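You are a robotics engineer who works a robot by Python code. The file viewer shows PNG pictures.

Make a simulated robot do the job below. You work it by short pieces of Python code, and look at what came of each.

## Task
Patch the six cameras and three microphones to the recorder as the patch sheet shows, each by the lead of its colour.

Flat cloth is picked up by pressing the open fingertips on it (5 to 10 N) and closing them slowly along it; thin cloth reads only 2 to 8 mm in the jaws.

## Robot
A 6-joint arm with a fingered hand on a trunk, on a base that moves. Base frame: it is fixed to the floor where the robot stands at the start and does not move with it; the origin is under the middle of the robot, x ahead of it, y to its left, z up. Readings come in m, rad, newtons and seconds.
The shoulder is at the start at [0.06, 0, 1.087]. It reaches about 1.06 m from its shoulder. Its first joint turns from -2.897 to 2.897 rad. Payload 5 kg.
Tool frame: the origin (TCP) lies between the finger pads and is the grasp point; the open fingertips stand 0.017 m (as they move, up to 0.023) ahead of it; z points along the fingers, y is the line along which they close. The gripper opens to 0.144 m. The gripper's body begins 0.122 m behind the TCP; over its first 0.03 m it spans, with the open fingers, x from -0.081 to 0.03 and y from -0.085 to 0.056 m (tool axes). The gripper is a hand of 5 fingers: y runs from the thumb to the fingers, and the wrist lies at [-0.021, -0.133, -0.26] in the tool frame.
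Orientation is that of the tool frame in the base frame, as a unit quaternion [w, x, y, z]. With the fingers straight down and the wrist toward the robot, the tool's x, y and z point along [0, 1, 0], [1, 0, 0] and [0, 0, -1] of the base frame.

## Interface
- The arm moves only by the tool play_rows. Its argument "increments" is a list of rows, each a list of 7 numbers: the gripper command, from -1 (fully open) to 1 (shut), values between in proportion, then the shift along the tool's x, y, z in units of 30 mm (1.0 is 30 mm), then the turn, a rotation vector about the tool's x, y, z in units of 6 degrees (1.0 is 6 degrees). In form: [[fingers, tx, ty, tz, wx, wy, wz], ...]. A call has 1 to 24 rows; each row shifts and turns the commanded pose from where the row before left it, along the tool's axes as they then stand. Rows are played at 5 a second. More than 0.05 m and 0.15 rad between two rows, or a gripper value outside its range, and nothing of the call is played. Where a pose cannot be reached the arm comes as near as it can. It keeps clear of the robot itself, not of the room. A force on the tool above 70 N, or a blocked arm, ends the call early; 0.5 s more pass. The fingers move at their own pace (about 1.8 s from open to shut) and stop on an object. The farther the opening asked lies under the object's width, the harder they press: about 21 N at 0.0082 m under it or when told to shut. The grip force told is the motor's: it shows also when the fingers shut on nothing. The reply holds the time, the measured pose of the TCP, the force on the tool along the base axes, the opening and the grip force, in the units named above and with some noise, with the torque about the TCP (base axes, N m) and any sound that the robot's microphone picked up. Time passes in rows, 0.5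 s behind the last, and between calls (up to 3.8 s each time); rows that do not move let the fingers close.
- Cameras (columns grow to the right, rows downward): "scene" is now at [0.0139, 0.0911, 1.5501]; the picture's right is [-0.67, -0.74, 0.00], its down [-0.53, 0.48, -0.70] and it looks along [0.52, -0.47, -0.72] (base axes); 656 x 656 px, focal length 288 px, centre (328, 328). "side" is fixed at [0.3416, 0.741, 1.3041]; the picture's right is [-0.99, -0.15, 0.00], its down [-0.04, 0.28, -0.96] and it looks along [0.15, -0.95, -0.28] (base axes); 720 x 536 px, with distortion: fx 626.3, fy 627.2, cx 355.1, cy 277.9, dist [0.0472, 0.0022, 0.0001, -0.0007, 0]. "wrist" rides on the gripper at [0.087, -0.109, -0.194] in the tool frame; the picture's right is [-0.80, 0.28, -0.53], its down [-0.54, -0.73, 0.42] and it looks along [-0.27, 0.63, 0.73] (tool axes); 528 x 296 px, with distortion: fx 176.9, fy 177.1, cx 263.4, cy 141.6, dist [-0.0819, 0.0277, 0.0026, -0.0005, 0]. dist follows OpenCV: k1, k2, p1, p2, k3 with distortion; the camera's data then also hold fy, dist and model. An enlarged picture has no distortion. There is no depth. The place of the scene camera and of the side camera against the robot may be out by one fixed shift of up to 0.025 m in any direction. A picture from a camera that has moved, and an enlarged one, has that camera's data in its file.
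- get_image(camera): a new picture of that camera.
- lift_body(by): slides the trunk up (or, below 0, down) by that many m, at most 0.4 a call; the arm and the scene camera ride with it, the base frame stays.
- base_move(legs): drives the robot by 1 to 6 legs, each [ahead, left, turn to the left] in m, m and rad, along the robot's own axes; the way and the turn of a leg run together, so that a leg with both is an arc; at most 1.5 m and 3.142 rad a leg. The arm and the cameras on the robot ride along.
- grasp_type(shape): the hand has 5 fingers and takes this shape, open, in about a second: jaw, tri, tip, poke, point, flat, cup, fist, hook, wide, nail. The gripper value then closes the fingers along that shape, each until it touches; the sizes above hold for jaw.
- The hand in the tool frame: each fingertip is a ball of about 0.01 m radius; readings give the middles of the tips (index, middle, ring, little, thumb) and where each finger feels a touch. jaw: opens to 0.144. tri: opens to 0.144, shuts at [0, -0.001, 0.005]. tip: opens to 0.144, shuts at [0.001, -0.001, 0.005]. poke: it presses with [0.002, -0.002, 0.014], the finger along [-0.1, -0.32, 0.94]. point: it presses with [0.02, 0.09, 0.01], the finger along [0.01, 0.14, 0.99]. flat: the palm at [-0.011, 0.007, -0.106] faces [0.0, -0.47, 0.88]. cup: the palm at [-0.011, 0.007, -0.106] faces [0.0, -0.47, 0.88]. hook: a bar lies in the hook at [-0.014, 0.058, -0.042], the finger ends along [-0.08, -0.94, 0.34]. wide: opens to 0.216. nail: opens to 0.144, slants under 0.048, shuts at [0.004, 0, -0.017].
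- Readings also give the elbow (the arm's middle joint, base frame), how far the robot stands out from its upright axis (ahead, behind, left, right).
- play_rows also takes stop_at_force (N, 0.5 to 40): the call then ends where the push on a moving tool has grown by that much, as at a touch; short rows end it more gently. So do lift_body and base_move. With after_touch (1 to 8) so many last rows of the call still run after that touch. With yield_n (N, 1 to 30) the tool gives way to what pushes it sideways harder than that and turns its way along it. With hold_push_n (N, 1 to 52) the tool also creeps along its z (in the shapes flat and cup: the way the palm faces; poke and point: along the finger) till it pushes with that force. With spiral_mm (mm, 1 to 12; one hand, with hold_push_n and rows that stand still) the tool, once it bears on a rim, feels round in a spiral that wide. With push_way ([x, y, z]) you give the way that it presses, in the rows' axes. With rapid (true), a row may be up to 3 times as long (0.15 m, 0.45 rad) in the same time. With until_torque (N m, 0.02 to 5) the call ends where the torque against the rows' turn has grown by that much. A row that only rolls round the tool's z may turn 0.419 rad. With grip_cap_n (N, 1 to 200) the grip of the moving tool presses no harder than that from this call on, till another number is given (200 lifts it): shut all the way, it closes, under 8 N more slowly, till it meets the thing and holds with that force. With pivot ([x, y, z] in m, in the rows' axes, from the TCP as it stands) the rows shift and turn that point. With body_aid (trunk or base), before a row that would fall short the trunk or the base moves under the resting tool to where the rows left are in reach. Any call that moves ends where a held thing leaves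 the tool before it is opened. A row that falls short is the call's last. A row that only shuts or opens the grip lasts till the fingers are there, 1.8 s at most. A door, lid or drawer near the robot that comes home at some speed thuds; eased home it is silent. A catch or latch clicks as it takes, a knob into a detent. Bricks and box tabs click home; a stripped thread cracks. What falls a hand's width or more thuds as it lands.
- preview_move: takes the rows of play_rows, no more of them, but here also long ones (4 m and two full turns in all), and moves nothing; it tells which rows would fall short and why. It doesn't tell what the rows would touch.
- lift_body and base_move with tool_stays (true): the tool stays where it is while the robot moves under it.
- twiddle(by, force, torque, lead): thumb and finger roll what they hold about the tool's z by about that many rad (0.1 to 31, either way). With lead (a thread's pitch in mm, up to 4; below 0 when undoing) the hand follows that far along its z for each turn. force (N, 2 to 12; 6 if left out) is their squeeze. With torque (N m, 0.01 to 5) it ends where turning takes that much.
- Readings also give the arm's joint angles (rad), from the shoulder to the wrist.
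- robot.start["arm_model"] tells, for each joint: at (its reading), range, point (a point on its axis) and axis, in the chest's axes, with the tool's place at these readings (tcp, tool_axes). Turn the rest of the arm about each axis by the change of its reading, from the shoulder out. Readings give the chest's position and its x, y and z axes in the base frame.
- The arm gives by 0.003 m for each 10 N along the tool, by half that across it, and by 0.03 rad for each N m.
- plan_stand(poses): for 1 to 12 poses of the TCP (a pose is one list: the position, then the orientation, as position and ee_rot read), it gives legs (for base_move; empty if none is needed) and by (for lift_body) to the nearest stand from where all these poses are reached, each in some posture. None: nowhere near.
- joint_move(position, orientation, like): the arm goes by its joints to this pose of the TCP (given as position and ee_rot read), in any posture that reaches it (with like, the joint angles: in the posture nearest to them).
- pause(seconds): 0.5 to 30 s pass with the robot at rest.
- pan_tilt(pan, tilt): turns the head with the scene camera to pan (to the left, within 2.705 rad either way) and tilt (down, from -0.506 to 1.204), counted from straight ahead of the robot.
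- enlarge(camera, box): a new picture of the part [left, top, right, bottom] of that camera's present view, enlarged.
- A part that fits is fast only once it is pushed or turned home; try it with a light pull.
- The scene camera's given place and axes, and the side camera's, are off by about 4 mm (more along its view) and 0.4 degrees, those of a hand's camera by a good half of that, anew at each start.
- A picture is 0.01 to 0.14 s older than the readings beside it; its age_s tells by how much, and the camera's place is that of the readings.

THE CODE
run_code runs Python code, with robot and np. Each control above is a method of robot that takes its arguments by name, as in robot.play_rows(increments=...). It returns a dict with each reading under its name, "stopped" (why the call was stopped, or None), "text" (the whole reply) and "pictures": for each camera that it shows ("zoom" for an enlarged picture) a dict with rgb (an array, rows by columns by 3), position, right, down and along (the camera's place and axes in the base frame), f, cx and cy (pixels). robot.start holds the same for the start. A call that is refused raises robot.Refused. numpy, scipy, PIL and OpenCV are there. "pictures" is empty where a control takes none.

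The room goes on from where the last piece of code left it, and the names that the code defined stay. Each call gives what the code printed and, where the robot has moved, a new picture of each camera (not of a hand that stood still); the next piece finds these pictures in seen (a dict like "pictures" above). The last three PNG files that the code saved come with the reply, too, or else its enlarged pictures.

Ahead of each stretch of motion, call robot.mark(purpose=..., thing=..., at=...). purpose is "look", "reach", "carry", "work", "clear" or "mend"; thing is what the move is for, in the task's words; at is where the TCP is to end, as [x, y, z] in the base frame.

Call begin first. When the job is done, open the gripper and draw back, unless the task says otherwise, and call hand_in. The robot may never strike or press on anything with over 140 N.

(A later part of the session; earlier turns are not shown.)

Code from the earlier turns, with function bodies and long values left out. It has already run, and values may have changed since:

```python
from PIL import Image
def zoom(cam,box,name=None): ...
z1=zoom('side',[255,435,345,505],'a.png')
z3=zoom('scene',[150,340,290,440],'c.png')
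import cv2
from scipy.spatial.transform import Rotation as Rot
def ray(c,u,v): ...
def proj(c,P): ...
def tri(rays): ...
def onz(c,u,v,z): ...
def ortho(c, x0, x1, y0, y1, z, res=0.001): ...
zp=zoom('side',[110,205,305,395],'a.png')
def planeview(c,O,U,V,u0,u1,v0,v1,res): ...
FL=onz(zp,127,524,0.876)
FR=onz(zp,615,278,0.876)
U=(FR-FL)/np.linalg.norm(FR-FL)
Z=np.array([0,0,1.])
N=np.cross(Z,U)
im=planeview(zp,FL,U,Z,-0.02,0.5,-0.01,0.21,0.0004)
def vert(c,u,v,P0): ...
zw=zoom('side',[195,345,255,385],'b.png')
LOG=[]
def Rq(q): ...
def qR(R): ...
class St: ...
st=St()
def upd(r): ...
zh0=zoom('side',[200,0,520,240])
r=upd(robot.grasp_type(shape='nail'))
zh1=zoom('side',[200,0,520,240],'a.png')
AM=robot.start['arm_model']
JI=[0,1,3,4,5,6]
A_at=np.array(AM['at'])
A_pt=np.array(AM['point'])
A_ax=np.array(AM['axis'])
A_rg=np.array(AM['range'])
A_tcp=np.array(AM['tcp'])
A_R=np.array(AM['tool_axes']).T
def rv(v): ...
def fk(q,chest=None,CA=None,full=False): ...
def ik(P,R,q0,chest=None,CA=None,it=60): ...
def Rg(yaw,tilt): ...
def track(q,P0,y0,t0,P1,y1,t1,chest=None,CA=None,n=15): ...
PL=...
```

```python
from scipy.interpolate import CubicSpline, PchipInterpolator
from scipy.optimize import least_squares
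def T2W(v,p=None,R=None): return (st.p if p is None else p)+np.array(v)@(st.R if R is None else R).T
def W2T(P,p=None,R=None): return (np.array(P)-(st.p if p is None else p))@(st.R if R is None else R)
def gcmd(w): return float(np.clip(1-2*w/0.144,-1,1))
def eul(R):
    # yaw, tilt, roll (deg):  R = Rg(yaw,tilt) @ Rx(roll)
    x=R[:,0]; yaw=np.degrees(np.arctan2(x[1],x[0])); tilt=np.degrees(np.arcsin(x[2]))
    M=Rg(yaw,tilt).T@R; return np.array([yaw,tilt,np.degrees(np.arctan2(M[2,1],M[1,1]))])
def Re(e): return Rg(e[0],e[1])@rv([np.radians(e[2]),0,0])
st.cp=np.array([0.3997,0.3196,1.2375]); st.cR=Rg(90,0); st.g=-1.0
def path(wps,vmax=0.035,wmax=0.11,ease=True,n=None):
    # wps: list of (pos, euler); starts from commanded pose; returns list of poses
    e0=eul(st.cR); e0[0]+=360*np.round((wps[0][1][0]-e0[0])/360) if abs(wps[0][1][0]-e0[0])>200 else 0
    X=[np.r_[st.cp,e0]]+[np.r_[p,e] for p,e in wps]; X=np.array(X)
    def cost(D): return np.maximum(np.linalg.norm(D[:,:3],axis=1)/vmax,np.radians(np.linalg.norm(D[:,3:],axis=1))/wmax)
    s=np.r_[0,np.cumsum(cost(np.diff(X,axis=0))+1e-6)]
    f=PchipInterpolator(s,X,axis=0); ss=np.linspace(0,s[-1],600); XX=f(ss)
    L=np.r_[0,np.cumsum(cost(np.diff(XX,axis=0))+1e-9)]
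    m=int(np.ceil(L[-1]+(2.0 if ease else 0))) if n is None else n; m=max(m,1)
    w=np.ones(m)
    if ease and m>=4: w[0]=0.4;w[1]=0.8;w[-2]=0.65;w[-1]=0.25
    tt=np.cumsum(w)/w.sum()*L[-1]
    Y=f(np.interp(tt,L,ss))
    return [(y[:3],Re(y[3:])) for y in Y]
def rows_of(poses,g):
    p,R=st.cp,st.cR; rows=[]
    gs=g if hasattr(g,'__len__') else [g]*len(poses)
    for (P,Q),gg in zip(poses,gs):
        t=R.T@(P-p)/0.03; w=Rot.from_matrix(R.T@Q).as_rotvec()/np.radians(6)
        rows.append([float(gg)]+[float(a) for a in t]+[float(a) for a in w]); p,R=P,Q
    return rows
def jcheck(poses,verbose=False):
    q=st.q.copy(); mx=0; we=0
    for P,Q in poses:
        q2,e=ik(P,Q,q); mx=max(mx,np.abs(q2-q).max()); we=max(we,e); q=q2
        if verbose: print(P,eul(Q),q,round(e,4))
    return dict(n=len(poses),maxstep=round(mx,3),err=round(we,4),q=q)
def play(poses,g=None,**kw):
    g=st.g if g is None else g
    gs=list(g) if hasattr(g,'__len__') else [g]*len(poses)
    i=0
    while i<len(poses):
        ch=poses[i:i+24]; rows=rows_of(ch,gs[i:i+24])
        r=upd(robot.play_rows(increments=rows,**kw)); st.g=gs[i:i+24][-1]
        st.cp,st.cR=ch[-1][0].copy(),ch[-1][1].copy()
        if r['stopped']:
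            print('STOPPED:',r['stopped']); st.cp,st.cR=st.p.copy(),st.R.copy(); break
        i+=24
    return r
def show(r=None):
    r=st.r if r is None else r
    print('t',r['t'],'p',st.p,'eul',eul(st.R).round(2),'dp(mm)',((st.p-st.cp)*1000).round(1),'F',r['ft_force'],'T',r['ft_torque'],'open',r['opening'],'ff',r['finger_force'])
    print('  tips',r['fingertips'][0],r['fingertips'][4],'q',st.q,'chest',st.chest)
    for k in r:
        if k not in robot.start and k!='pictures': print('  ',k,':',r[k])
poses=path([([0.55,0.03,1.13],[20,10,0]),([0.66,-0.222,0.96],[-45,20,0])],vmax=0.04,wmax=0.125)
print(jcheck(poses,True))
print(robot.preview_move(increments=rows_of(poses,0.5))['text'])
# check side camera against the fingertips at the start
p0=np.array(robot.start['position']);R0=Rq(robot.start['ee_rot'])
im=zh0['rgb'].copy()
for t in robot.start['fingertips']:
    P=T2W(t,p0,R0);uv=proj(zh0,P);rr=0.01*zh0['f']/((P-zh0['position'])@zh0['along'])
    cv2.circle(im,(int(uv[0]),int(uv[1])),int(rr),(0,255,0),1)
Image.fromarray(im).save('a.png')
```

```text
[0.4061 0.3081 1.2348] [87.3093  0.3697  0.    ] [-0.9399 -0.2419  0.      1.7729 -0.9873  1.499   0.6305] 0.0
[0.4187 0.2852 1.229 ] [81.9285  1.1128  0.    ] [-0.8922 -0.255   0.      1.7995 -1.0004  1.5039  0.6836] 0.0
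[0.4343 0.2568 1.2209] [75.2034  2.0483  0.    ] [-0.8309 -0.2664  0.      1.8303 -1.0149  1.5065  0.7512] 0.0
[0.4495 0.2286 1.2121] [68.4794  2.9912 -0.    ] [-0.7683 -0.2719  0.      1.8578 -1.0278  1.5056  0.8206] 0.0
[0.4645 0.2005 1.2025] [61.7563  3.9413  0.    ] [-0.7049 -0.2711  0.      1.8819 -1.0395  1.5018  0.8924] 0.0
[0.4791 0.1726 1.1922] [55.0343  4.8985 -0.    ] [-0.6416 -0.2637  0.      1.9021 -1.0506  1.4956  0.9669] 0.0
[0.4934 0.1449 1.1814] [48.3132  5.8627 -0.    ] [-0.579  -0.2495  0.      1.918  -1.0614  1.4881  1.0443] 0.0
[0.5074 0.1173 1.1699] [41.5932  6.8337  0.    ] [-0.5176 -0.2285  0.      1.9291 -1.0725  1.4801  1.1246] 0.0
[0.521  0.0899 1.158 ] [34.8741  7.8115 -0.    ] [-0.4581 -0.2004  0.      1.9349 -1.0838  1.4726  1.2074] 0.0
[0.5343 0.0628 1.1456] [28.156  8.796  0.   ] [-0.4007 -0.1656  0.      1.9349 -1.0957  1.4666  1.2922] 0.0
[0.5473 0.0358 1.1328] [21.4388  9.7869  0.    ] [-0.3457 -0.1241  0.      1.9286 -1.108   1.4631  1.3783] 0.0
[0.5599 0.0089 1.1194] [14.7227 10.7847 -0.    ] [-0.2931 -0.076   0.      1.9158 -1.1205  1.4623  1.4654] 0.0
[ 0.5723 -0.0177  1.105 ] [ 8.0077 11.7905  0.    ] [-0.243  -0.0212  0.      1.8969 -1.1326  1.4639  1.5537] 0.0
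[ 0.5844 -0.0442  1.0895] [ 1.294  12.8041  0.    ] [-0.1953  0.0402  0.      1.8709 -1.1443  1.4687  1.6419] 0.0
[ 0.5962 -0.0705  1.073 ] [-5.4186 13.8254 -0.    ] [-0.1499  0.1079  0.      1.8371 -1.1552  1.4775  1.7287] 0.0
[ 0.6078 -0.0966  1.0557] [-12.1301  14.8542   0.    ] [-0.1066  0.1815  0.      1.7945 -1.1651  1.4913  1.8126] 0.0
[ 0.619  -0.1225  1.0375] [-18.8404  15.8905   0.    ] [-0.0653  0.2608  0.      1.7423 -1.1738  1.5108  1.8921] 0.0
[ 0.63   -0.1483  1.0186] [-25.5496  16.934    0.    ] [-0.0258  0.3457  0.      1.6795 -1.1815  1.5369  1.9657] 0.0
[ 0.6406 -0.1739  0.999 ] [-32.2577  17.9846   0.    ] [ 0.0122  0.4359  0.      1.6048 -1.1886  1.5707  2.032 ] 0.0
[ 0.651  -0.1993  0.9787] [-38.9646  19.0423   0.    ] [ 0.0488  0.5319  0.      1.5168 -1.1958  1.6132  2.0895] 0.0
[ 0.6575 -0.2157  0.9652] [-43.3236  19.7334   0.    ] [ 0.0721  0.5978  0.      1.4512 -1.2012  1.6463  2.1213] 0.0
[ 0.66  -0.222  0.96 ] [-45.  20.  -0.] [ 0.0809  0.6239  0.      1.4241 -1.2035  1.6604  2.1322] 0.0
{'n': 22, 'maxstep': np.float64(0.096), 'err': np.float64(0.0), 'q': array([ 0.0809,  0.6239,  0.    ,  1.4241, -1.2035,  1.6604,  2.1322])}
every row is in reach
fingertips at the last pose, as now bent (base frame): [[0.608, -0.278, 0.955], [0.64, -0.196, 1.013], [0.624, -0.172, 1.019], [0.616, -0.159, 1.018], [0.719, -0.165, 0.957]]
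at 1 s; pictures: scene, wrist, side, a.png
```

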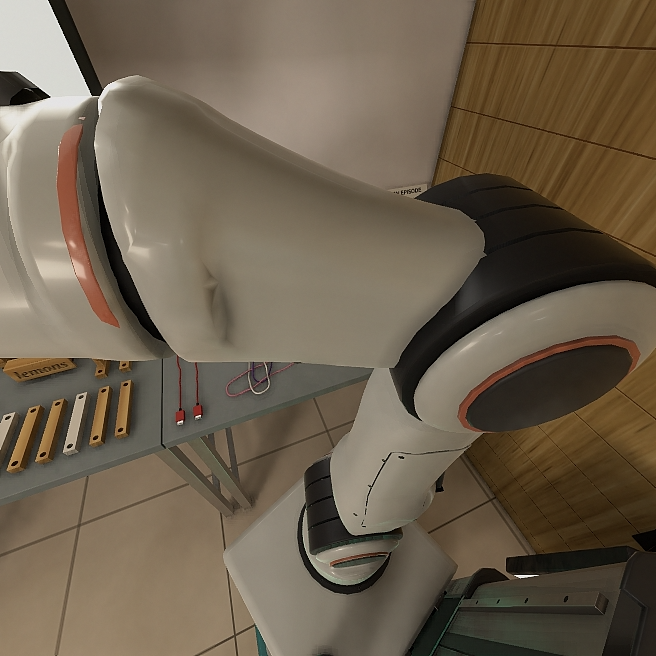

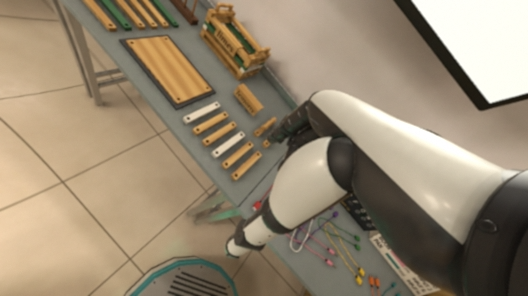

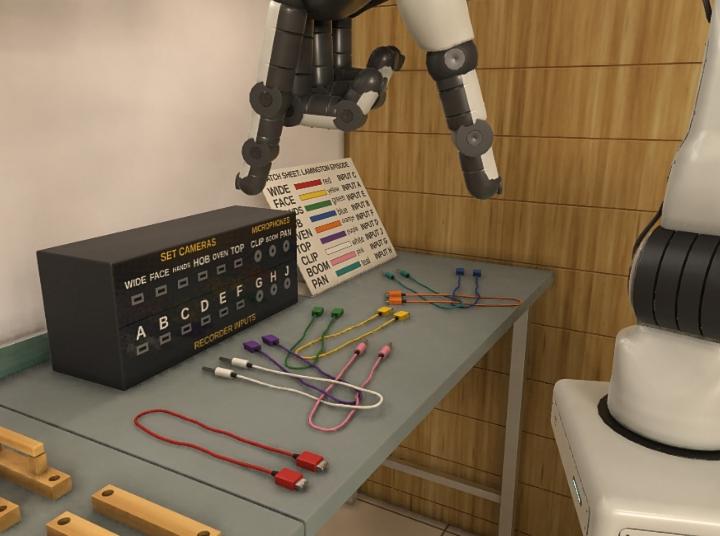

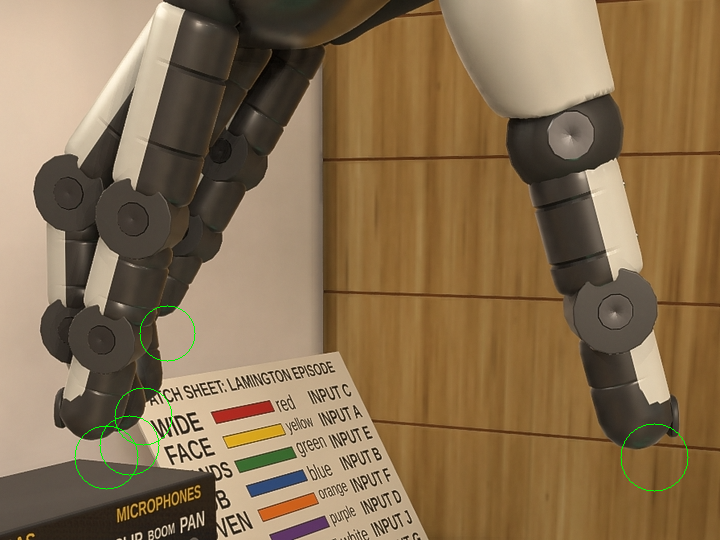

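```python
robot.mark(purpose='reach',thing='purple lead, first plug',at=[0.675,-0.24,0.875])
poses=path([([0.57,-0.03,1.07],[0,14,0])],vmax=0.04,wmax=0.125)
print(jcheck(poses))
r=play(poses,np.linspace(-0.9,gcmd(0.030),len(poses))); print(r['text']); show()
```

```text
{'n': 15, 'maxstep': np.float64(0.09), 'err': np.float64(0.0001), 'q': array([-0.2382,  0.0214,  0.    ,  1.9455, -1.1521,  1.4494,  1.7526])}
t: 5.2
position: [0.5693, -0.0317, 1.0686]
ee_rot: [-0.001, 0.993, 0.001, 0.122]
ft_force: [-0.3, 0.4, -0.1]
ft_torque: [0.01, -0.01, 0.03]
opening: 0.0284
finger_force: 0.0
shape: nail
fingertips: [[0.0023, 0.0247, -0.0162], [-0.0129, -0.005, -0.0671], [-0.0352, -0.0102, -0.0774], [-0.052, -0.0113, -0.0875], [0.003, -0.0264, -0.0179]]
joint angles: [-0.234, 0.009, 0.0, 1.963, -1.15, 1.436, 1.758]
elbow: [0.1023, 0.009, 1.4401]
joints allow a turn about the tool's z of: [2.269, -1.222]
trunk travel left (down, up): [-0.496, 0.094]
robot x, y, heading: [0.0026, 0.001, 0.004]
stands out: [0.619, 0.319, 0.319, 0.319]
chest position: [0.0013, 0.0011, 1.0863]
chest axes: [[1.0, 0.0, -0.0007], [0.0, 1.0, -0.0005], [0.0007, 0.0005, 1.0]]
head pan, tilt: [-0.733, 0.798]
t 5.2 p [ 0.5693 -0.0317  1.0686] eul [ 0.1  14.01  0.1 ] dp(mm) [-0.7 -1.7 -1.4] F [-0.3, 0.4, -0.1] T [0.01, -0.01, 0.03] open 0.0284 ff 0.0
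  tips [0.0023, 0.0247, -0.0162] [0.003, -0.0264, -0.0179] q [-0.234  0.009  0.     1.963 -1.15   1.436  1.758] chest [0.0013 0.0011 1.0863]
   joints allow a turn about the tool's z of : [2.269, -1.222]
at 5 s; pictures: scene, wrist, side
```

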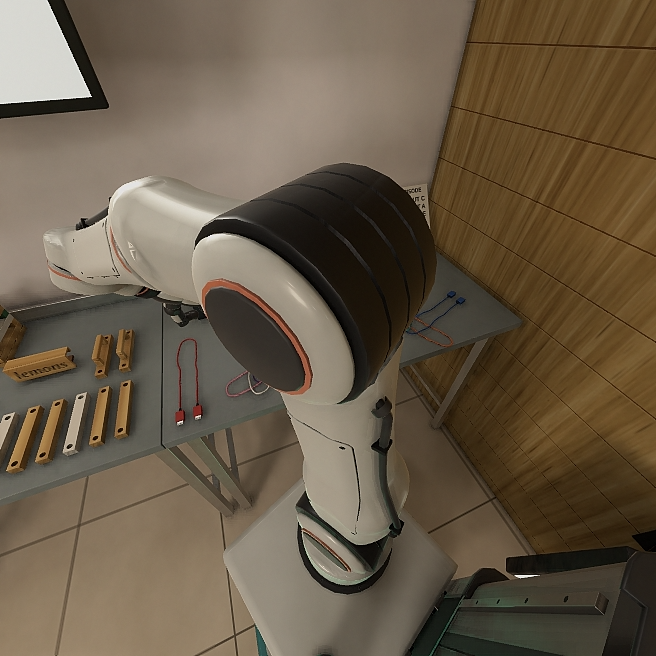

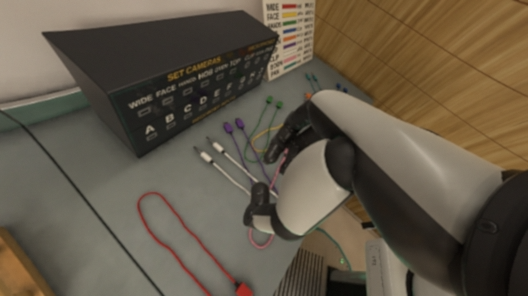

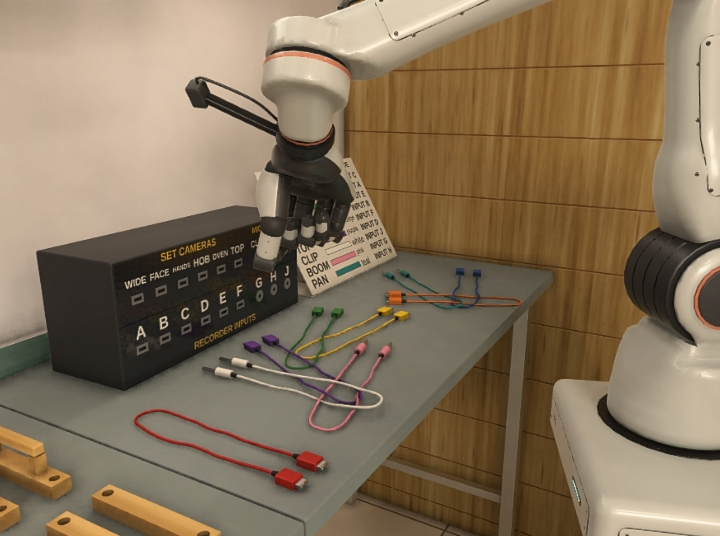

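```python
print({a:b for a,b in seen['wrist'].items() if a!='rgb'})
print(proj(seen['side'],seen['wrist']['position']), proj(seen['side'],st.p))
zs2=zoom('side',[170,10,400,290],'a.png')
zw2=zoom('wrist',[230,110,320,240],'b.png')
zs2b=zoom('side',[235,160,365,280],'c.png')
```

```text
{'position': array([0.6047, 0.0774, 1.2793]), 'right': array([-0.9016, -0.2865,  0.3243]), 'down': array([-0.4253,  0.7245, -0.5424]), 'along': array([-0.0796, -0.6269, -0.775 ]), 'f': 176.9, 'cx': 263.4, 'cy': 141.6, 'fy': 177.1, 'dist': array([-0.0819,  0.0277,  0.0026, -0.0005,  0.    ]), 'model': 'radial', 'age_s': 0.023}
[207.5882 118.0111] [275.042  279.7734]
at 5 s; pictures: a.png, b.png, c.png
```

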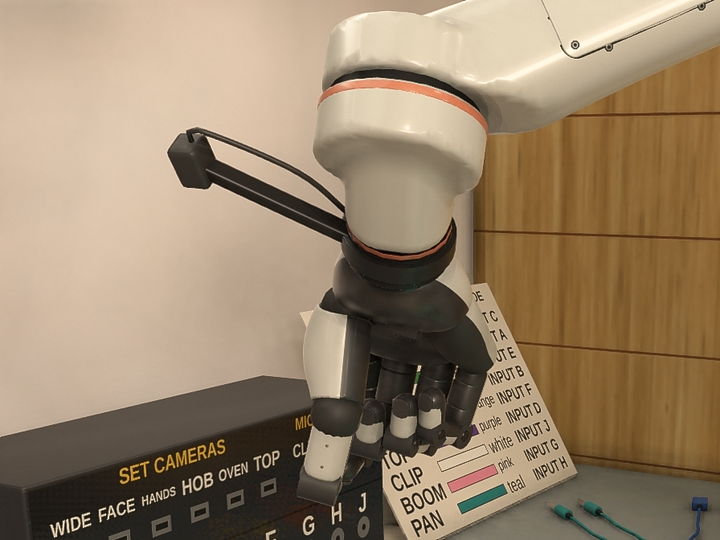

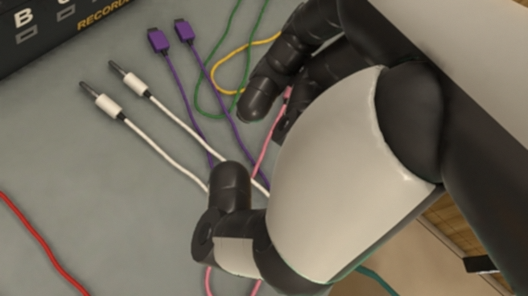

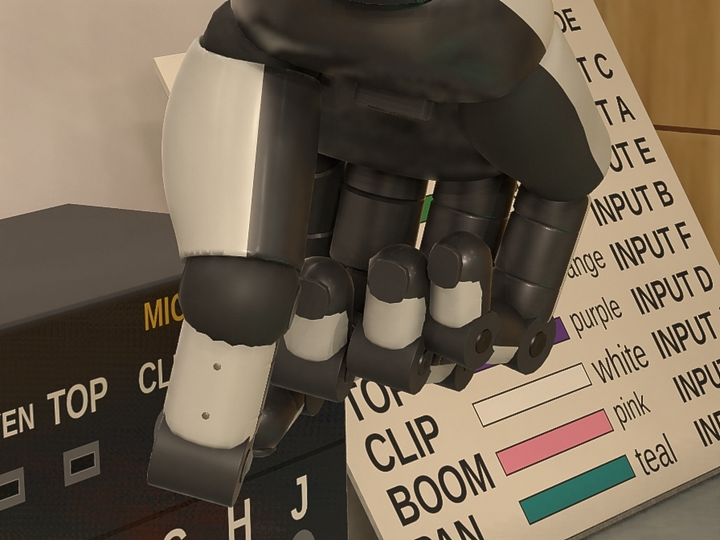

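```python
SZ=dict(wrist=(528,296),side=(720,536),scene=(656,656))
def camnow(cam): return robot.get_image(camera=cam)['pictures'][cam]
def zat(cam,P,mag=6,name=None,c=None):
    c=camnow(cam) if c is None else c
    uv=proj(c,P); W,H=SZ[cam]; w,h=W/mag/2,H/mag/2
    u=np.clip(uv[0],w,W-w); v=np.clip(uv[1],h,H-h)
    return zoom(cam,np.round([u-w,v-h,u+w,v+h]),name)
for i in range(5):
    c=camnow('wrist'); print(c['position'],c['along'],c['right'],c['age_s'])
a=zat('wrist',T2W([0.003,-0.03,-0.02]),6); b=zat('wrist',T2W([0.003,0.03,-0.025]),6)
print(a['position'],b['position'],a['f'],a['rgb'].shape)
c1=zat('wrist',FL+U*0.11+Z*0.08,4); c2=zat('wrist',FL+U*0.33+Z*0.08,5)
def tile(ims,cols=2,scale=1,name=None):
    ims=[i['rgb'] if isinstance(i,dict) else i for i in ims]
    ims=[cv2.resize(i,None,fx=scale,fy=scale,interpolation=cv2.INTER_CUBIC) if scale!=1 else i for i in ims]
    h=max(i.shape[0] for i in ims);w=max(i.shape[1] for i in ims)
    out=np.zeros((h*((len(ims)+cols-1)//cols),w*cols,3),np.uint8)
    for k,i in enumerate(ims): out[(k//cols)*h:(k//cols)*h+i.shape[0],(k%cols)*w:(k%cols)*w+i.shape[1]]=i
    if name: Image.fromarray(out).save(name)
    return out
tile([a,b,c1,c2],2,1.5,'a.png');
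```

```text
[0.6047 0.0774 1.2793] [-0.0796 -0.6269 -0.775 ] [-0.9016 -0.2865  0.3243] 0.023
[0.6047 0.0774 1.2793] [-0.0796 -0.6269 -0.775 ] [-0.9016 -0.2865  0.3243] 0.023
[0.6047 0.0774 1.2793] [-0.0796 -0.6269 -0.775 ] [-0.9016 -0.2865  0.3243] 0.023
[0.6047 0.0774 1.2793] [-0.0796 -0.6269 -0.775 ] [-0.9016 -0.2865  0.3243] 0.023
[0.6047 0.0774 1.2793] [-0.0796 -0.6269 -0.775 ] [-0.9016 -0.2865  0.3243] 0.023
[0.6047 0.0774 1.2793] [0.6047 0.0774 1.2793] 1021.7 (296, 528, 3)
at 5 s; pictures: a.png
```

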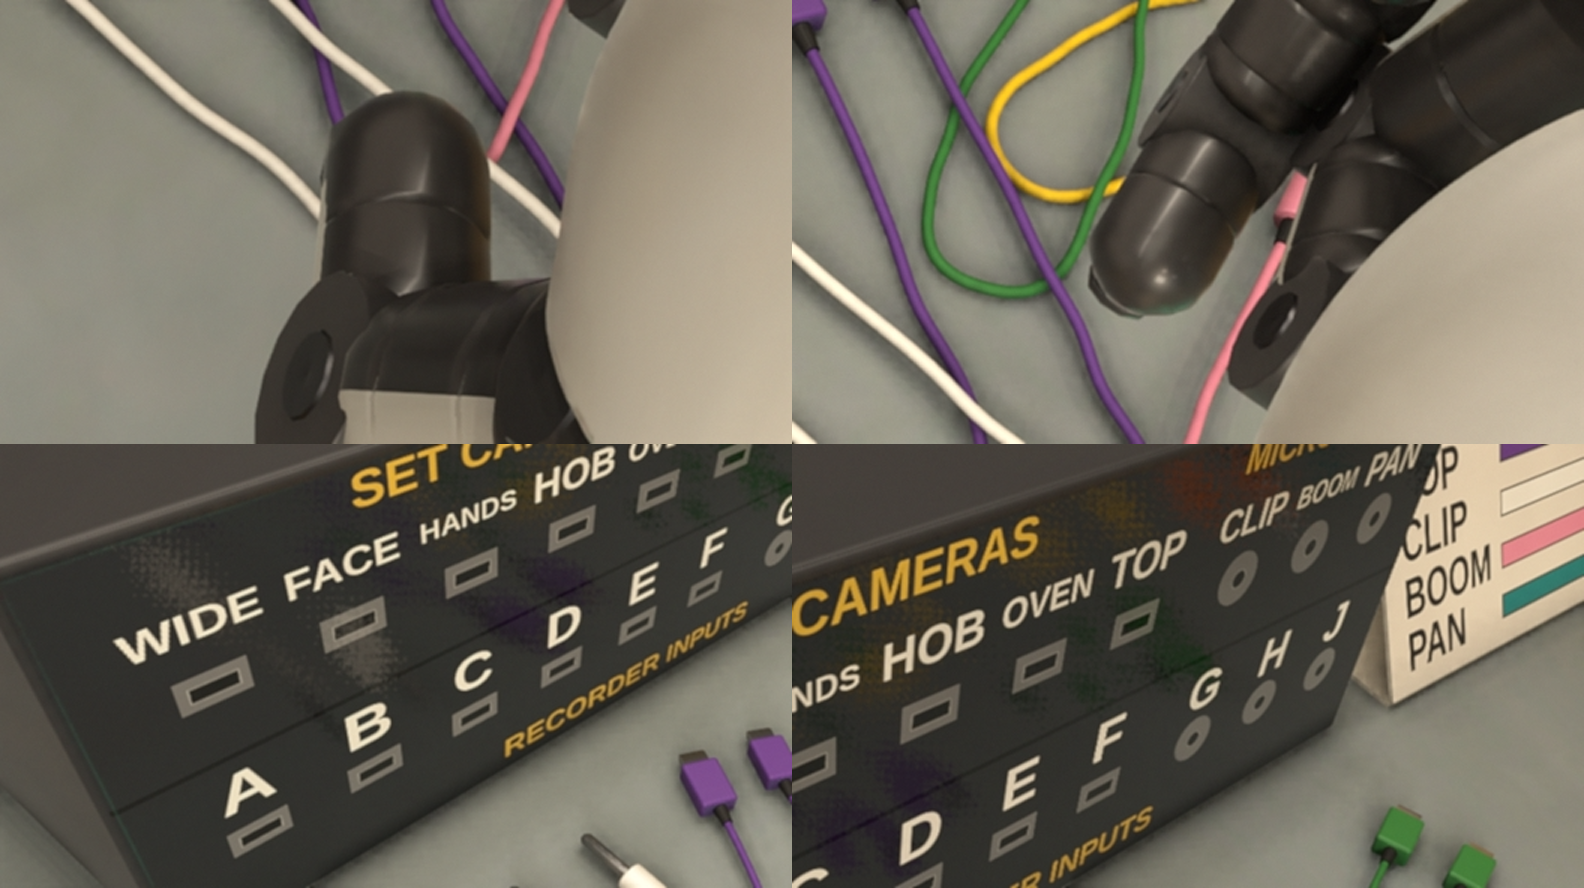

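```python
OBS=[]   # (station, cam, camdict, uv, key, sigma_px_rad)
def lite(c): return {k:(np.array(v,float) if isinstance(v,(list,np.ndarray)) else v) for k,v in c.items() if k!='rgb'}
def addobs(stn,cam,c,uv,key,sig): OBS.append((stn,cam,lite(c),np.array(uv,float),key,sig))
CAL=dict(side=np.zeros(6),wrist=np.zeros(6),scene=np.zeros(6)); STN={}
PAN=np.array([FL[0],FL[1],0.876+0.052,np.radians(-19.7),0.0475,0.059,0.080]); PAN[:2]+=U[:2]*0.040
def cframe(c):
    M=np.stack([c['right'],c['down'],c['along']],1); u_,s_,vt=np.linalg.svd(M); return u_@vt
def corr(c,cam,cal=None,stn=None):
    cal=CAL[cam] if cal is None else cal
    M=cframe(c); d=dict(c)
    pos=np.array(c['position'])+(M@cal[:3] if cam=='wrist' else cal[:3]); M=M@rv(cal[3:])
    if stn is not None: pos=pos+stn[:3]; M=rv(stn[3:])@M
    d['position']=pos; d['right'],d['down'],d['along']=M[:,0],M[:,1],M[:,2]; return d
def pframe(pan=None):
    pan=PAN if pan is None else pan
    n=np.array([np.cos(pan[3]),np.sin(pan[3]),0]); return np.array([n[1],-n[0],0]),n
def sock(key,pan=None):
    pan=PAN if pan is None else pan
    u,n=pframe(pan); k=int(key[1])-1
    return pan[:3]+u*(k*pan[4]+(pan[5]-pan[4] if k>=6 else 0))+Z*(pan[6] if key[0]=='U' else 0)
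PTS={}; FIX={}
def BA(verbose=True):
    global PAN
    stns=sorted({o[0] for o in OBS if o[1]=='wrist'}); keys=sorted(PTS)
    x0=np.r_[CAL['side'],CAL['wrist'],CAL['scene'],PAN,np.concatenate([STN.get(s,np.zeros(6)) for s in stns]),np.concatenate([PTS[k] for k in keys]) if keys else []]
    def unpack(x):
        cal=dict(side=x[0:6],wrist=x[6:12],scene=x[12:18]);pan=x[18:25]
        sn={s:x[25+6*i:31+6*i] for i,s in enumerate(stns)};o=25+6*len(stns)
        return cal,pan,sn,{k:x[o+3*i:o+3*i+3] for i,k in enumerate(keys)}
    groups={}
    for i,o in enumerate(OBS): groups.setdefault((o[0],o[1],tuple(o[2]['position']),tuple(o[2]['along'])),[]).append(i)
    nrm=np.zeros((len(OBS),2))
    for i,o in enumerate(OBS):
        _,d=ray(o[2],*o[3]); d=cframe(o[2]).T@d; nrm[i]=d[:2]/d[2]
    def res(x,det=False):
        cal,pan,sn,pts=unpack(x); out=np.zeros((len(OBS),2)); mm=np.zeros((len(OBS),2))
        for g,idx in groups.items():
            o=OBS[idx[0]]; c=corr(o[2],o[1],cal[o[1]],sn.get(o[0]) if o[1]=='wrist' else None)
            M=np.stack([c['right'],c['down'],c['along']],1)
            P=np.array([FIX[OBS[i][4]] if OBS[i][4] in FIX else pts[OBS[i][4]] if OBS[i][4] in pts else sock(OBS[i][4],pan) for i in idx])
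            d=(P-c['position'])@M; e=d[:,:2]-nrm[idx]*d[:,2:]
            mm[idx]=e*1000; out[idx]=e/np.array([OBS[i][5] for i in idx])[:,None]
        if det: return mm
        pr=[cal['side'][:3]/0.015,cal['side'][3:]/0.006,cal['wrist'][:3]/0.0025,cal['wrist'][3:]/0.004,cal['scene'][:3]/0.015,cal['scene'][3:]/0.006,(cal['side'][:3]-cal['scene'][:3])/0.007]
        for s in stns: pr+=[sn[s][:3]/0.0006,sn[s][3:]/0.0015]
        return np.r_[out.ravel(),np.concatenate(pr)]
    s=least_squares(res,x0,x_scale=0.001,loss='soft_l1',f_scale=2.0)
    cal,pan,sn,pts=unpack(s.x); CAL.update(cal); PAN=pan.copy(); STN.update(sn); PTS.update(pts)
    mm=res(s.x,True); cov=np.linalg.pinv(s.jac.T@s.jac); sd_=np.sqrt(np.diag(cov))
    if verbose:
        print('cost',s.cost,'n',len(OBS))
        for i,k in enumerate(['side','wrist','scene']): print(k,(CAL[k]*1000).round(1),'+-',(sd_[6*i:6*i+6]*1000).round(1))
        print('PAN',PAN,np.degrees(PAN[3]),'+-',(sd_[18:25]*1000).round(2))
        for s_ in stns: print(' stn',s_,(sn[s_]*1000).round(1))
        for o,e in zip(OBS,mm):
            if np.linalg.norm(e)>2.2*o[5]*1000 or o[4] in FIX: print('  ',o[0],o[1],o[4],e.round(1))
    return mm
for k,uv in dict(U1=(213,686),U2=(353,627),U3=(471,573),U4=(571,528),L1=(259,831),L2=(375,767),L3=(474,713),L4=(561,666)).items(): addobs(1,'wrist',c1,((uv[0]+.5)/1.5-.5,(uv[1]-444+.5)/1.5-.5),k,0.0007)
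for k,uv in dict(U5=(1039,666),U6=(1135,623),U7=(1238,578),U8=(1310,546),U9=(1375,517),L5=(1013,835),L6=(1098,790),L7=(1192,738),L8=(1259,701),L9=(1319,668)).items(): addobs(1,'wrist',c2,((uv[0]-792+.5)/1.5-.5,(uv[1]-444+.5)/1.5-.5),k,0.0007)
for k,uv in dict(U1=(161,268),U2=(228,243),U3=(288,220),U4=(345,200),U5=(397,181),U6=(445,163),U7=(501,144),U8=(542,129),U9=(581,115),L1=(175,409),L2=(239,378),L3=(299,351),L4=(353,326),L5=(404,303),L6=(451,282),L7=(506,257),L8=(546,239),L9=(584,222)).items(): addobs(0,'side',zp,uv,k,0.0007)
FIX['th0']=T2W([0,-0.083,0.003],p0,R0);FIX['ix0']=T2W([0.009,0.082,0.005],p0,R0)
addobs(0,'side',zh0,(633,408),'th0',0.0015);addobs(0,'side',zh0,(93,407),'ix0',0.0015)
FIX['th1']=T2W(st.r['fingertips'][4]);FIX['ix1']=T2W(st.r['fingertips'][0])
addobs(1,'wrist',a,(407/1.5,175/1.5),'th1',0.0015);addobs(1,'wrist',b,((1155-792)/1.5,255/1.5),'ix1',0.0015)
PTS['red1']=np.array([0.512,0.134,0.875]);PTS['red2']=np.array([0.4975,0.095,0.875])
addobs(0,'side',z1,(275,310),'red1',0.001);addobs(0,'scene',z3,(141,450),'red1',0.001);addobs(0,'side',z1,(437,178),'red2',0.001);addobs(0,'scene',z3,(223,421),'red2',0.001)
mm=BA(); print(PTS)
st.stn=1
```

```text
cost 8.382991203153278 n 44
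side [ -5.5  10.2 -13.6   1.1   0.5  -0.4] +- [1.9 4.7 1.6 2.1 2.8 2.9]
wrist [-0.6  1.7  0.4 -3.1 -1.6 -2.6] +- [1.2 1.3 2.  3.4 3.  3.3]
scene [ -6.4   9.  -12.6  -1.6   0.6   0.1] +- [5.2 7.6 5.9 5.3 5.9 5.7]
PAN [ 0.7993 -0.0927  0.9139 -0.3307  0.0485  0.0604  0.0806] -18.949288366785535 +- [2.16 2.26 3.26 4.39 0.43 0.84 0.67]
 stn 1 [-0.   0.1 -0.1  0.5  0.2  0.3]
   0 side th0 [0.4 0.1]
   0 side ix0 [0.2 0.4]
   1 wrist th1 [-0.9  0.5]
   1 wrist ix1 [ 0.2 -0.1]
{'red1': array([0.5057, 0.1437, 0.8745]), 'red2': array([0.4912, 0.1044, 0.8744])}
at 5 s; pictures: none, as the robot has not moved
```

```python
def C(c,cam,stn=None): 
    d=corr(c,cam,None,STN.get(stn) if (cam=='wrist' and stn is not None) else None); return d
def toolplane(c,u,v,axis,val,p=None,R=None):
    o,d=ray(c,u,v); p=st.p if p is None else p; R=st.R if R is None else R
    o=R.T@(o-p); d=R.T@d; return o+d*(val-o[axis])/d[axis]
ca=C(a,'wrist',1);cb=C(b,'wrist',1);cs=C(zs2b,'side')
for x in (0.013,0.016,0.019): print('thumb IP disk',toolplane(ca,308/1.5,375/1.5,0,x))
for x in (0.011,0.014): print('index DIP disk',toolplane(cb,(1178-792)/1.5,92/1.5,0,x))
for y in (-0.05,-0.06): print('side IP -x disk',toolplane(cs,243,465,1,y),'+x',toolplane(cs,152,452,1,y))
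print('thumb MCP',toolplane(cs,238,290,1,-0.055),'front',toolplane(cs,180,285,1,-0.055),'thumb base front',toolplane(cs,163,140,1,-0.045))
print('little DIP',toolplane(cs,484,341,0,-0.066),'little PIP',toolplane(cs,537,345,0,-0.075),'ring DIP',toolplane(cs,422,362,0,-0.048),'mid DIP',toolplane(cs,345,372,0,-0.024))
# open-hand link lengths from the first picture
c0=C(zh1,'side')
for n,uv,x in [('th tip',(633,406),0),('th IP',(617,307),0.012),('th MCP',(572,131),0.014),('ix tip',(119,405),0),('ix DIP',(122,342),0.011),('ix PIP',(147,223),0.014),('mid DIP',(329,259),-0.003),('mid PIP',(200,247),-0.003)]:
    print(n,toolplane(c0,*uv,0,x,p0,R0))
```

```text
thumb IP disk [ 0.013  -0.0592 -0.0328]
thumb IP disk [ 0.016  -0.0613 -0.0395]
thumb IP disk [ 0.019  -0.0635 -0.0462]
index DIP disk [ 0.011   0.0481 -0.0235]
index DIP disk [ 0.014   0.0417 -0.0304]
side IP -x disk [-0.0117 -0.05   -0.0242] +x [ 0.0142 -0.05   -0.0205]
side IP -x disk [-0.0139 -0.06   -0.0275] +x [ 0.0117 -0.06   -0.0239]
thumb MCP [-0.0013 -0.055  -0.0734] front [ 0.0146 -0.055  -0.0704] thumb base front [ 0.0298 -0.045  -0.1055]
little DIP [-0.066  -0.0279 -0.0712] little PIP [-0.075   0.0195 -0.0619] ring DIP [-0.048  -0.0129 -0.0564] mid DIP [-0.024   0.0028 -0.0427]
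th tip [ 0.     -0.0825  0.0023]
th IP [ 0.012  -0.076  -0.0273]
th MCP [ 0.014  -0.0613 -0.0748]
ix tip [0.     0.0767 0.0051]
ix DIP [ 0.011   0.0713 -0.0155]
ix PIP [ 0.014   0.061  -0.0503]
mid DIP [-0.003   0.0098 -0.0397]
mid PIP [-0.003   0.0497 -0.0431]
at 5 s; pictures: none, as the robot has not moved
```

```python
from scipy.spatial import ConvexHull
from scipy import ndimage as ndi
def fib(n):
    i=np.arange(n)+.5; ph=np.arccos(1-2*i/n); th=np.pi*(1+5**.5)*i
    return np.c_[np.cos(th)*np.sin(ph),np.sin(th)*np.sin(ph),np.cos(ph)]
SPH=fib(60)
# plug frame: x toward the tongue, y left, z up; origin in the middle of the body's front face
def rbox(L,W,H,r):
    cs=np.array([[x,y,z] for x in (-L+r,-r) for y in (-W/2+r,W/2-r) for z in (-H/2+r,H/2-r)])
    return (cs[:,None]+r*SPH[None]).reshape(-1,3)
def ring(x,r,n=24):
    t=np.arange(n)*2*np.pi/n; return np.c_[np.full(n,x),r*np.cos(t),r*np.sin(t)]
DIM=dict(L=0.028,W=0.020,H=0.012,r=0.0015,tL=0.011,tW=0.014,tH=0.0045,bL=0.010,br0=0.0042,br1=0.0028,jL=0.028,jR=0.0075,pL=0.026,pR=0.0032)
def parts(kind,D=None):
    D=DIM if D is None else D
    if kind=='hdmi':
        t=[[x,sy*(D['tW']/2-k),sz*(D['tH']/2-k)] for x,k in ((0,0),(D['tL']-0.002,0),(D['tL'],0.001)) for sy in(-1,1) for sz in(-1,1)]
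        return dict(body=rbox(D['L'],D['W'],D['H'],D['r']),tongue=np.array(t),boot=np.r_[ring(-D['L'],D['br0']),ring(-D['L']-D['bL'],D['br1'])])
    r=0.0012
    return dict(body=np.r_[ring(0,D['jR']-r),ring(-r,D['jR']),ring(-D['jL']+r,D['jR']),ring(-D['jL'],D['jR']-r)],tongue=np.r_[ring(0,D['pR']),ring(D['pL']-0.002,D['pR']),ring(D['pL'],D['pR']-0.001)],boot=np.r_[ring(-D['jL'],D['br0']),ring(-D['jL']-D['bL'],D['br1'])])
def Rp(yaw,pitch=0,roll=0): return Rot.from_euler('ZYX',[yaw,-pitch,roll],degrees=True).as_matrix()   # pitch>0: tongue up
def ypr(R):
    e=Rot.from_matrix(R).as_euler('ZYX',degrees=True); return np.array([e[0],-e[1],e[2]])
def hull(c,P):
    uv=proj(c,P); return uv[ConvexHull(uv).vertices]
def sdist(H,pts):
    A=H;B=np.roll(H,-1,0);E=B-A;l=np.linalg.norm(E,axis=1)+1e-9
    d=pts[:,None]-A[None];t=np.clip((d*E).sum(-1)/l**2,0,1)
    ds=np.linalg.norm(d-t[...,None]*E,axis=-1).min(1)
    inside=((E[None,:,0]*d[...,1]-E[None,:,1]*d[...,0])>=0).all(1)
    return np.where(inside,-ds,ds)
HUE=dict(red=2,yellow=23,green=58,blue=110,orange=11,purple=138,pink=176,teal=86)
def colmap(rgb,col):
    f=cv2.GaussianBlur(rgb,(0,0),0.7).astype(np.float32)+2
    chroma=f/f.sum(-1,keepdims=True)
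    return f,chroma
def overlay(c,kind,P,R,scale=1.0,extra=None,D=None,im=None):
    im=cv2.resize(c['rgb'],None,fx=scale,fy=scale,interpolation=cv2.INTER_CUBIC) if im is None else im
    for k,v in parts(kind,D).items():
        H=(hull(c,P+v@R.T)+.5)*scale-.5
        cv2.polylines(im,[np.round(H*16).astype(np.int32)],True,(0,255,255) if k!='tongue' else (255,0,255),1,cv2.LINE_AA,4)
    if extra is not None:
        for p in extra: cv2.circle(im,tuple(np.round((p+.5)*scale-.5).astype(int).tolist()),1,(255,255,255),-1)
    return im
def edges(c,kind,P,R,rng,D=None,occl=(),step=3.0):
    # boundary points of the body, found by colour along the normals of the model outline
    pp=parts(kind,D); H=hull(c,P+pp['body']@R.T)
    f=cv2.GaussianBlur(c['rgb'],(0,0),0.8).astype(np.float32)
    Hc=np.r_[H,H[:1]]; s=np.r_[0,np.cumsum(np.linalg.norm(np.diff(Hc,axis=0),axis=1))]; ss=np.arange(0,s[-1],max(step,s[-1]/160))
    at=lambda t:np.c_[np.interp(t%s[-1],s,Hc[:,0]),np.interp(t%s[-1],s,Hc[:,1])]
    pt=at(ss); tg=at(ss+1.5)-at(ss-1.5); tg/=np.linalg.norm(tg,axis=1)[:,None]; nr=np.c_[tg[:,1],-tg[:,0]]
    keep=np.ones(len(pt),bool); camp=R.T@(c['position']-P)
    if camp[0]>0: keep&=sdist(hull(c,P+pp['tongue']@R.T),pt)>2.5
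    keep&=sdist(hull(c,P+pp['boot']@R.T),pt)>2.5
    for Q in occl: keep&=sdist(hull(c,Q),pt)>2.5
    h,w=f.shape[:2]; keep&=(pt[:,0]>4)&(pt[:,0]<w-5)&(pt[:,1]>4)&(pt[:,1]<h-5)
    pt,nr=pt[keep],nr[keep]
    ts=np.arange(-rng-3,rng+3.01,0.5); S=pt[:,None]+ts[None,:,None]*nr[:,None]
    if len(pt)==0: return pt
    prof=cv2.remap(f,S[...,0].astype(np.float32),S[...,1].astype(np.float32),cv2.INTER_LINEAR,borderMode=cv2.BORDER_REPLICATE)
    return pt,nr,ts,prof
REF={}
def bodycol(c,kind,P,R,col):
    if col=='white': return None
    hsv=cv2.cvtColor(c['rgb'],cv2.COLOR_RGB2HSV).astype(float); H=hull(c,P+parts(kind)['body']@R.T)
    m=np.zeros(hsv.shape[:2],np.uint8); cv2.fillConvexPoly(m,np.round(H).astype(np.int32),1)
    dh=np.abs((hsv[...,0]-HUE[col]+90)%180-90); sel=(m>0)&(dh<12)&(hsv[...,1]>(55 if col=='pink' else 80))&(hsv[...,2]>30)
    if sel.sum()<10: return None
    v=np.median(c['rgb'][sel].astype(float),0); return v
GREY=np.array([1.0,0.98,0.88])
def findedges(c,kind,col,P,R,rng,D=None,occl=()):
    out=edges(c,kind,P,R,rng,D,occl)
    if not isinstance(out,tuple): return np.zeros((0,2))
    pt,nr,ts,prof=out
    if col=='white': sig=prof.mean(-1); lo=18
    else:
        v=bodycol(c,kind,P,R,col)
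        if v is None: return np.zeros((0,2))
        g=GREY/np.linalg.norm(GREY); d=v-g*(v@g); amp=np.linalg.norm(d); d/=amp; sig=prof@d; lo=0.22*amp
    res=[]
    for i in range(len(pt)):
        s=sig[i]; g=np.zeros_like(s); g[4:-4]=s[:-8]-s[8:]
        outl=np.r_[s[6:],np.full(6,s[-1])]
        sc=g-(0.8*np.maximum(outl,0) if col!='white' else 0.5*np.maximum(outl-130,0))
        sc=sc*np.exp(-0.5*(ts/(1.3*rng))**2); sc[:6]=-1e9; sc[-6:]=-1e9; j=int(np.argmax(sc))
        if g[j]<lo or sc[j]<0.4*lo: continue
        a,b=max(j-5,0),min(j+6,len(s)); w=np.maximum(-np.diff(s[a:b]),0)**2
        res.append(pt[i]+nr[i]*(w@((ts[a:b-1]+ts[a+1:b])/2))/w.sum())
    return np.array(res).reshape(-1,2)
# free fit of the body size on the red plugs
def fitdims(c,P,yaw,col,kind,keys,c2=None):
    D=dict(DIM); x=np.r_[P[:2],yaw,[D[k] for k in keys]]
    for rng in (14,8,4,3):
        def un(x):
            D2=dict(DIM); D2.update(dict(zip(keys,x[3:]))); return np.r_[x[:2],ZT+(D2['H']/2 if kind=='hdmi' else D2['jR'])],Rp(x[2]),D2
        Pp,R,D=un(x); E=findedges(c,kind,col,Pp,R,rng,D)
        def res(x):
            Pp,R,D=un(x); return sdist(hull(c,Pp+parts(kind,D)['body']@R.T),E)
        s=least_squares(res,x,x_scale=np.r_[.001,.001,1,[.001]*len(keys)],loss='soft_l1',f_scale=0.7,diff_step=1e-4); x=s.x
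    Pp,R,D=un(x); print(col,Pp,x[2],dict(zip(keys,(x[3:]*1000).round(2))),len(E),np.median(np.abs(s.fun)))
    return Pp,R,D,E
ZT=0.8625
cz=C(z1,'side'); ims=[]
for k in ('red1','red2'):
    P=PTS[k]+Rp(160)@[0.014,0,0]; Pp,R,D,E=fitdims(cz,P,160,'red','hdmi',['L','W','H','r']); ims.append(overlay(cz,'hdmi',Pp,R,1,E,D))
czw=C(zw,'side')
for uv in ((242,345),(442,232)):
    P=onz(czw,*uv,ZT+0.0075); Pp,R,D,E=fitdims(czw,P,-20,'white','jack',['jL','jR']); ims.append(overlay(czw,'jack',Pp,R,1,E,D))
tile(ims,2,1,'a.png');
```

```text
red [0.4942 0.1466 0.8684] 157.9951924839482 {'L': np.float64(27.71), 'W': np.float64(19.65), 'H': np.float64(11.7), 'r': np.float64(1.86)} 117 0.10730467950202206
red [0.4784 0.108  0.8684] 157.9243646014349 {'L': np.float64(27.81), 'W': np.float64(19.81), 'H': np.float64(11.81), 'r': np.float64(2.03)} 116 0.06713881781572319
white [ 0.6938 -0.1225  0.8694] -16.496052173430577 {'jL': np.float64(29.42), 'jR': np.float64(6.87)} 140 0.1445843893376847
white [ 0.6806 -0.1628  0.8694] -18.28126423591161 {'jL': np.float64(29.36), 'jR': np.float64(6.89)} 139 0.11950685946863601
at 5 s; pictures: a.png
```

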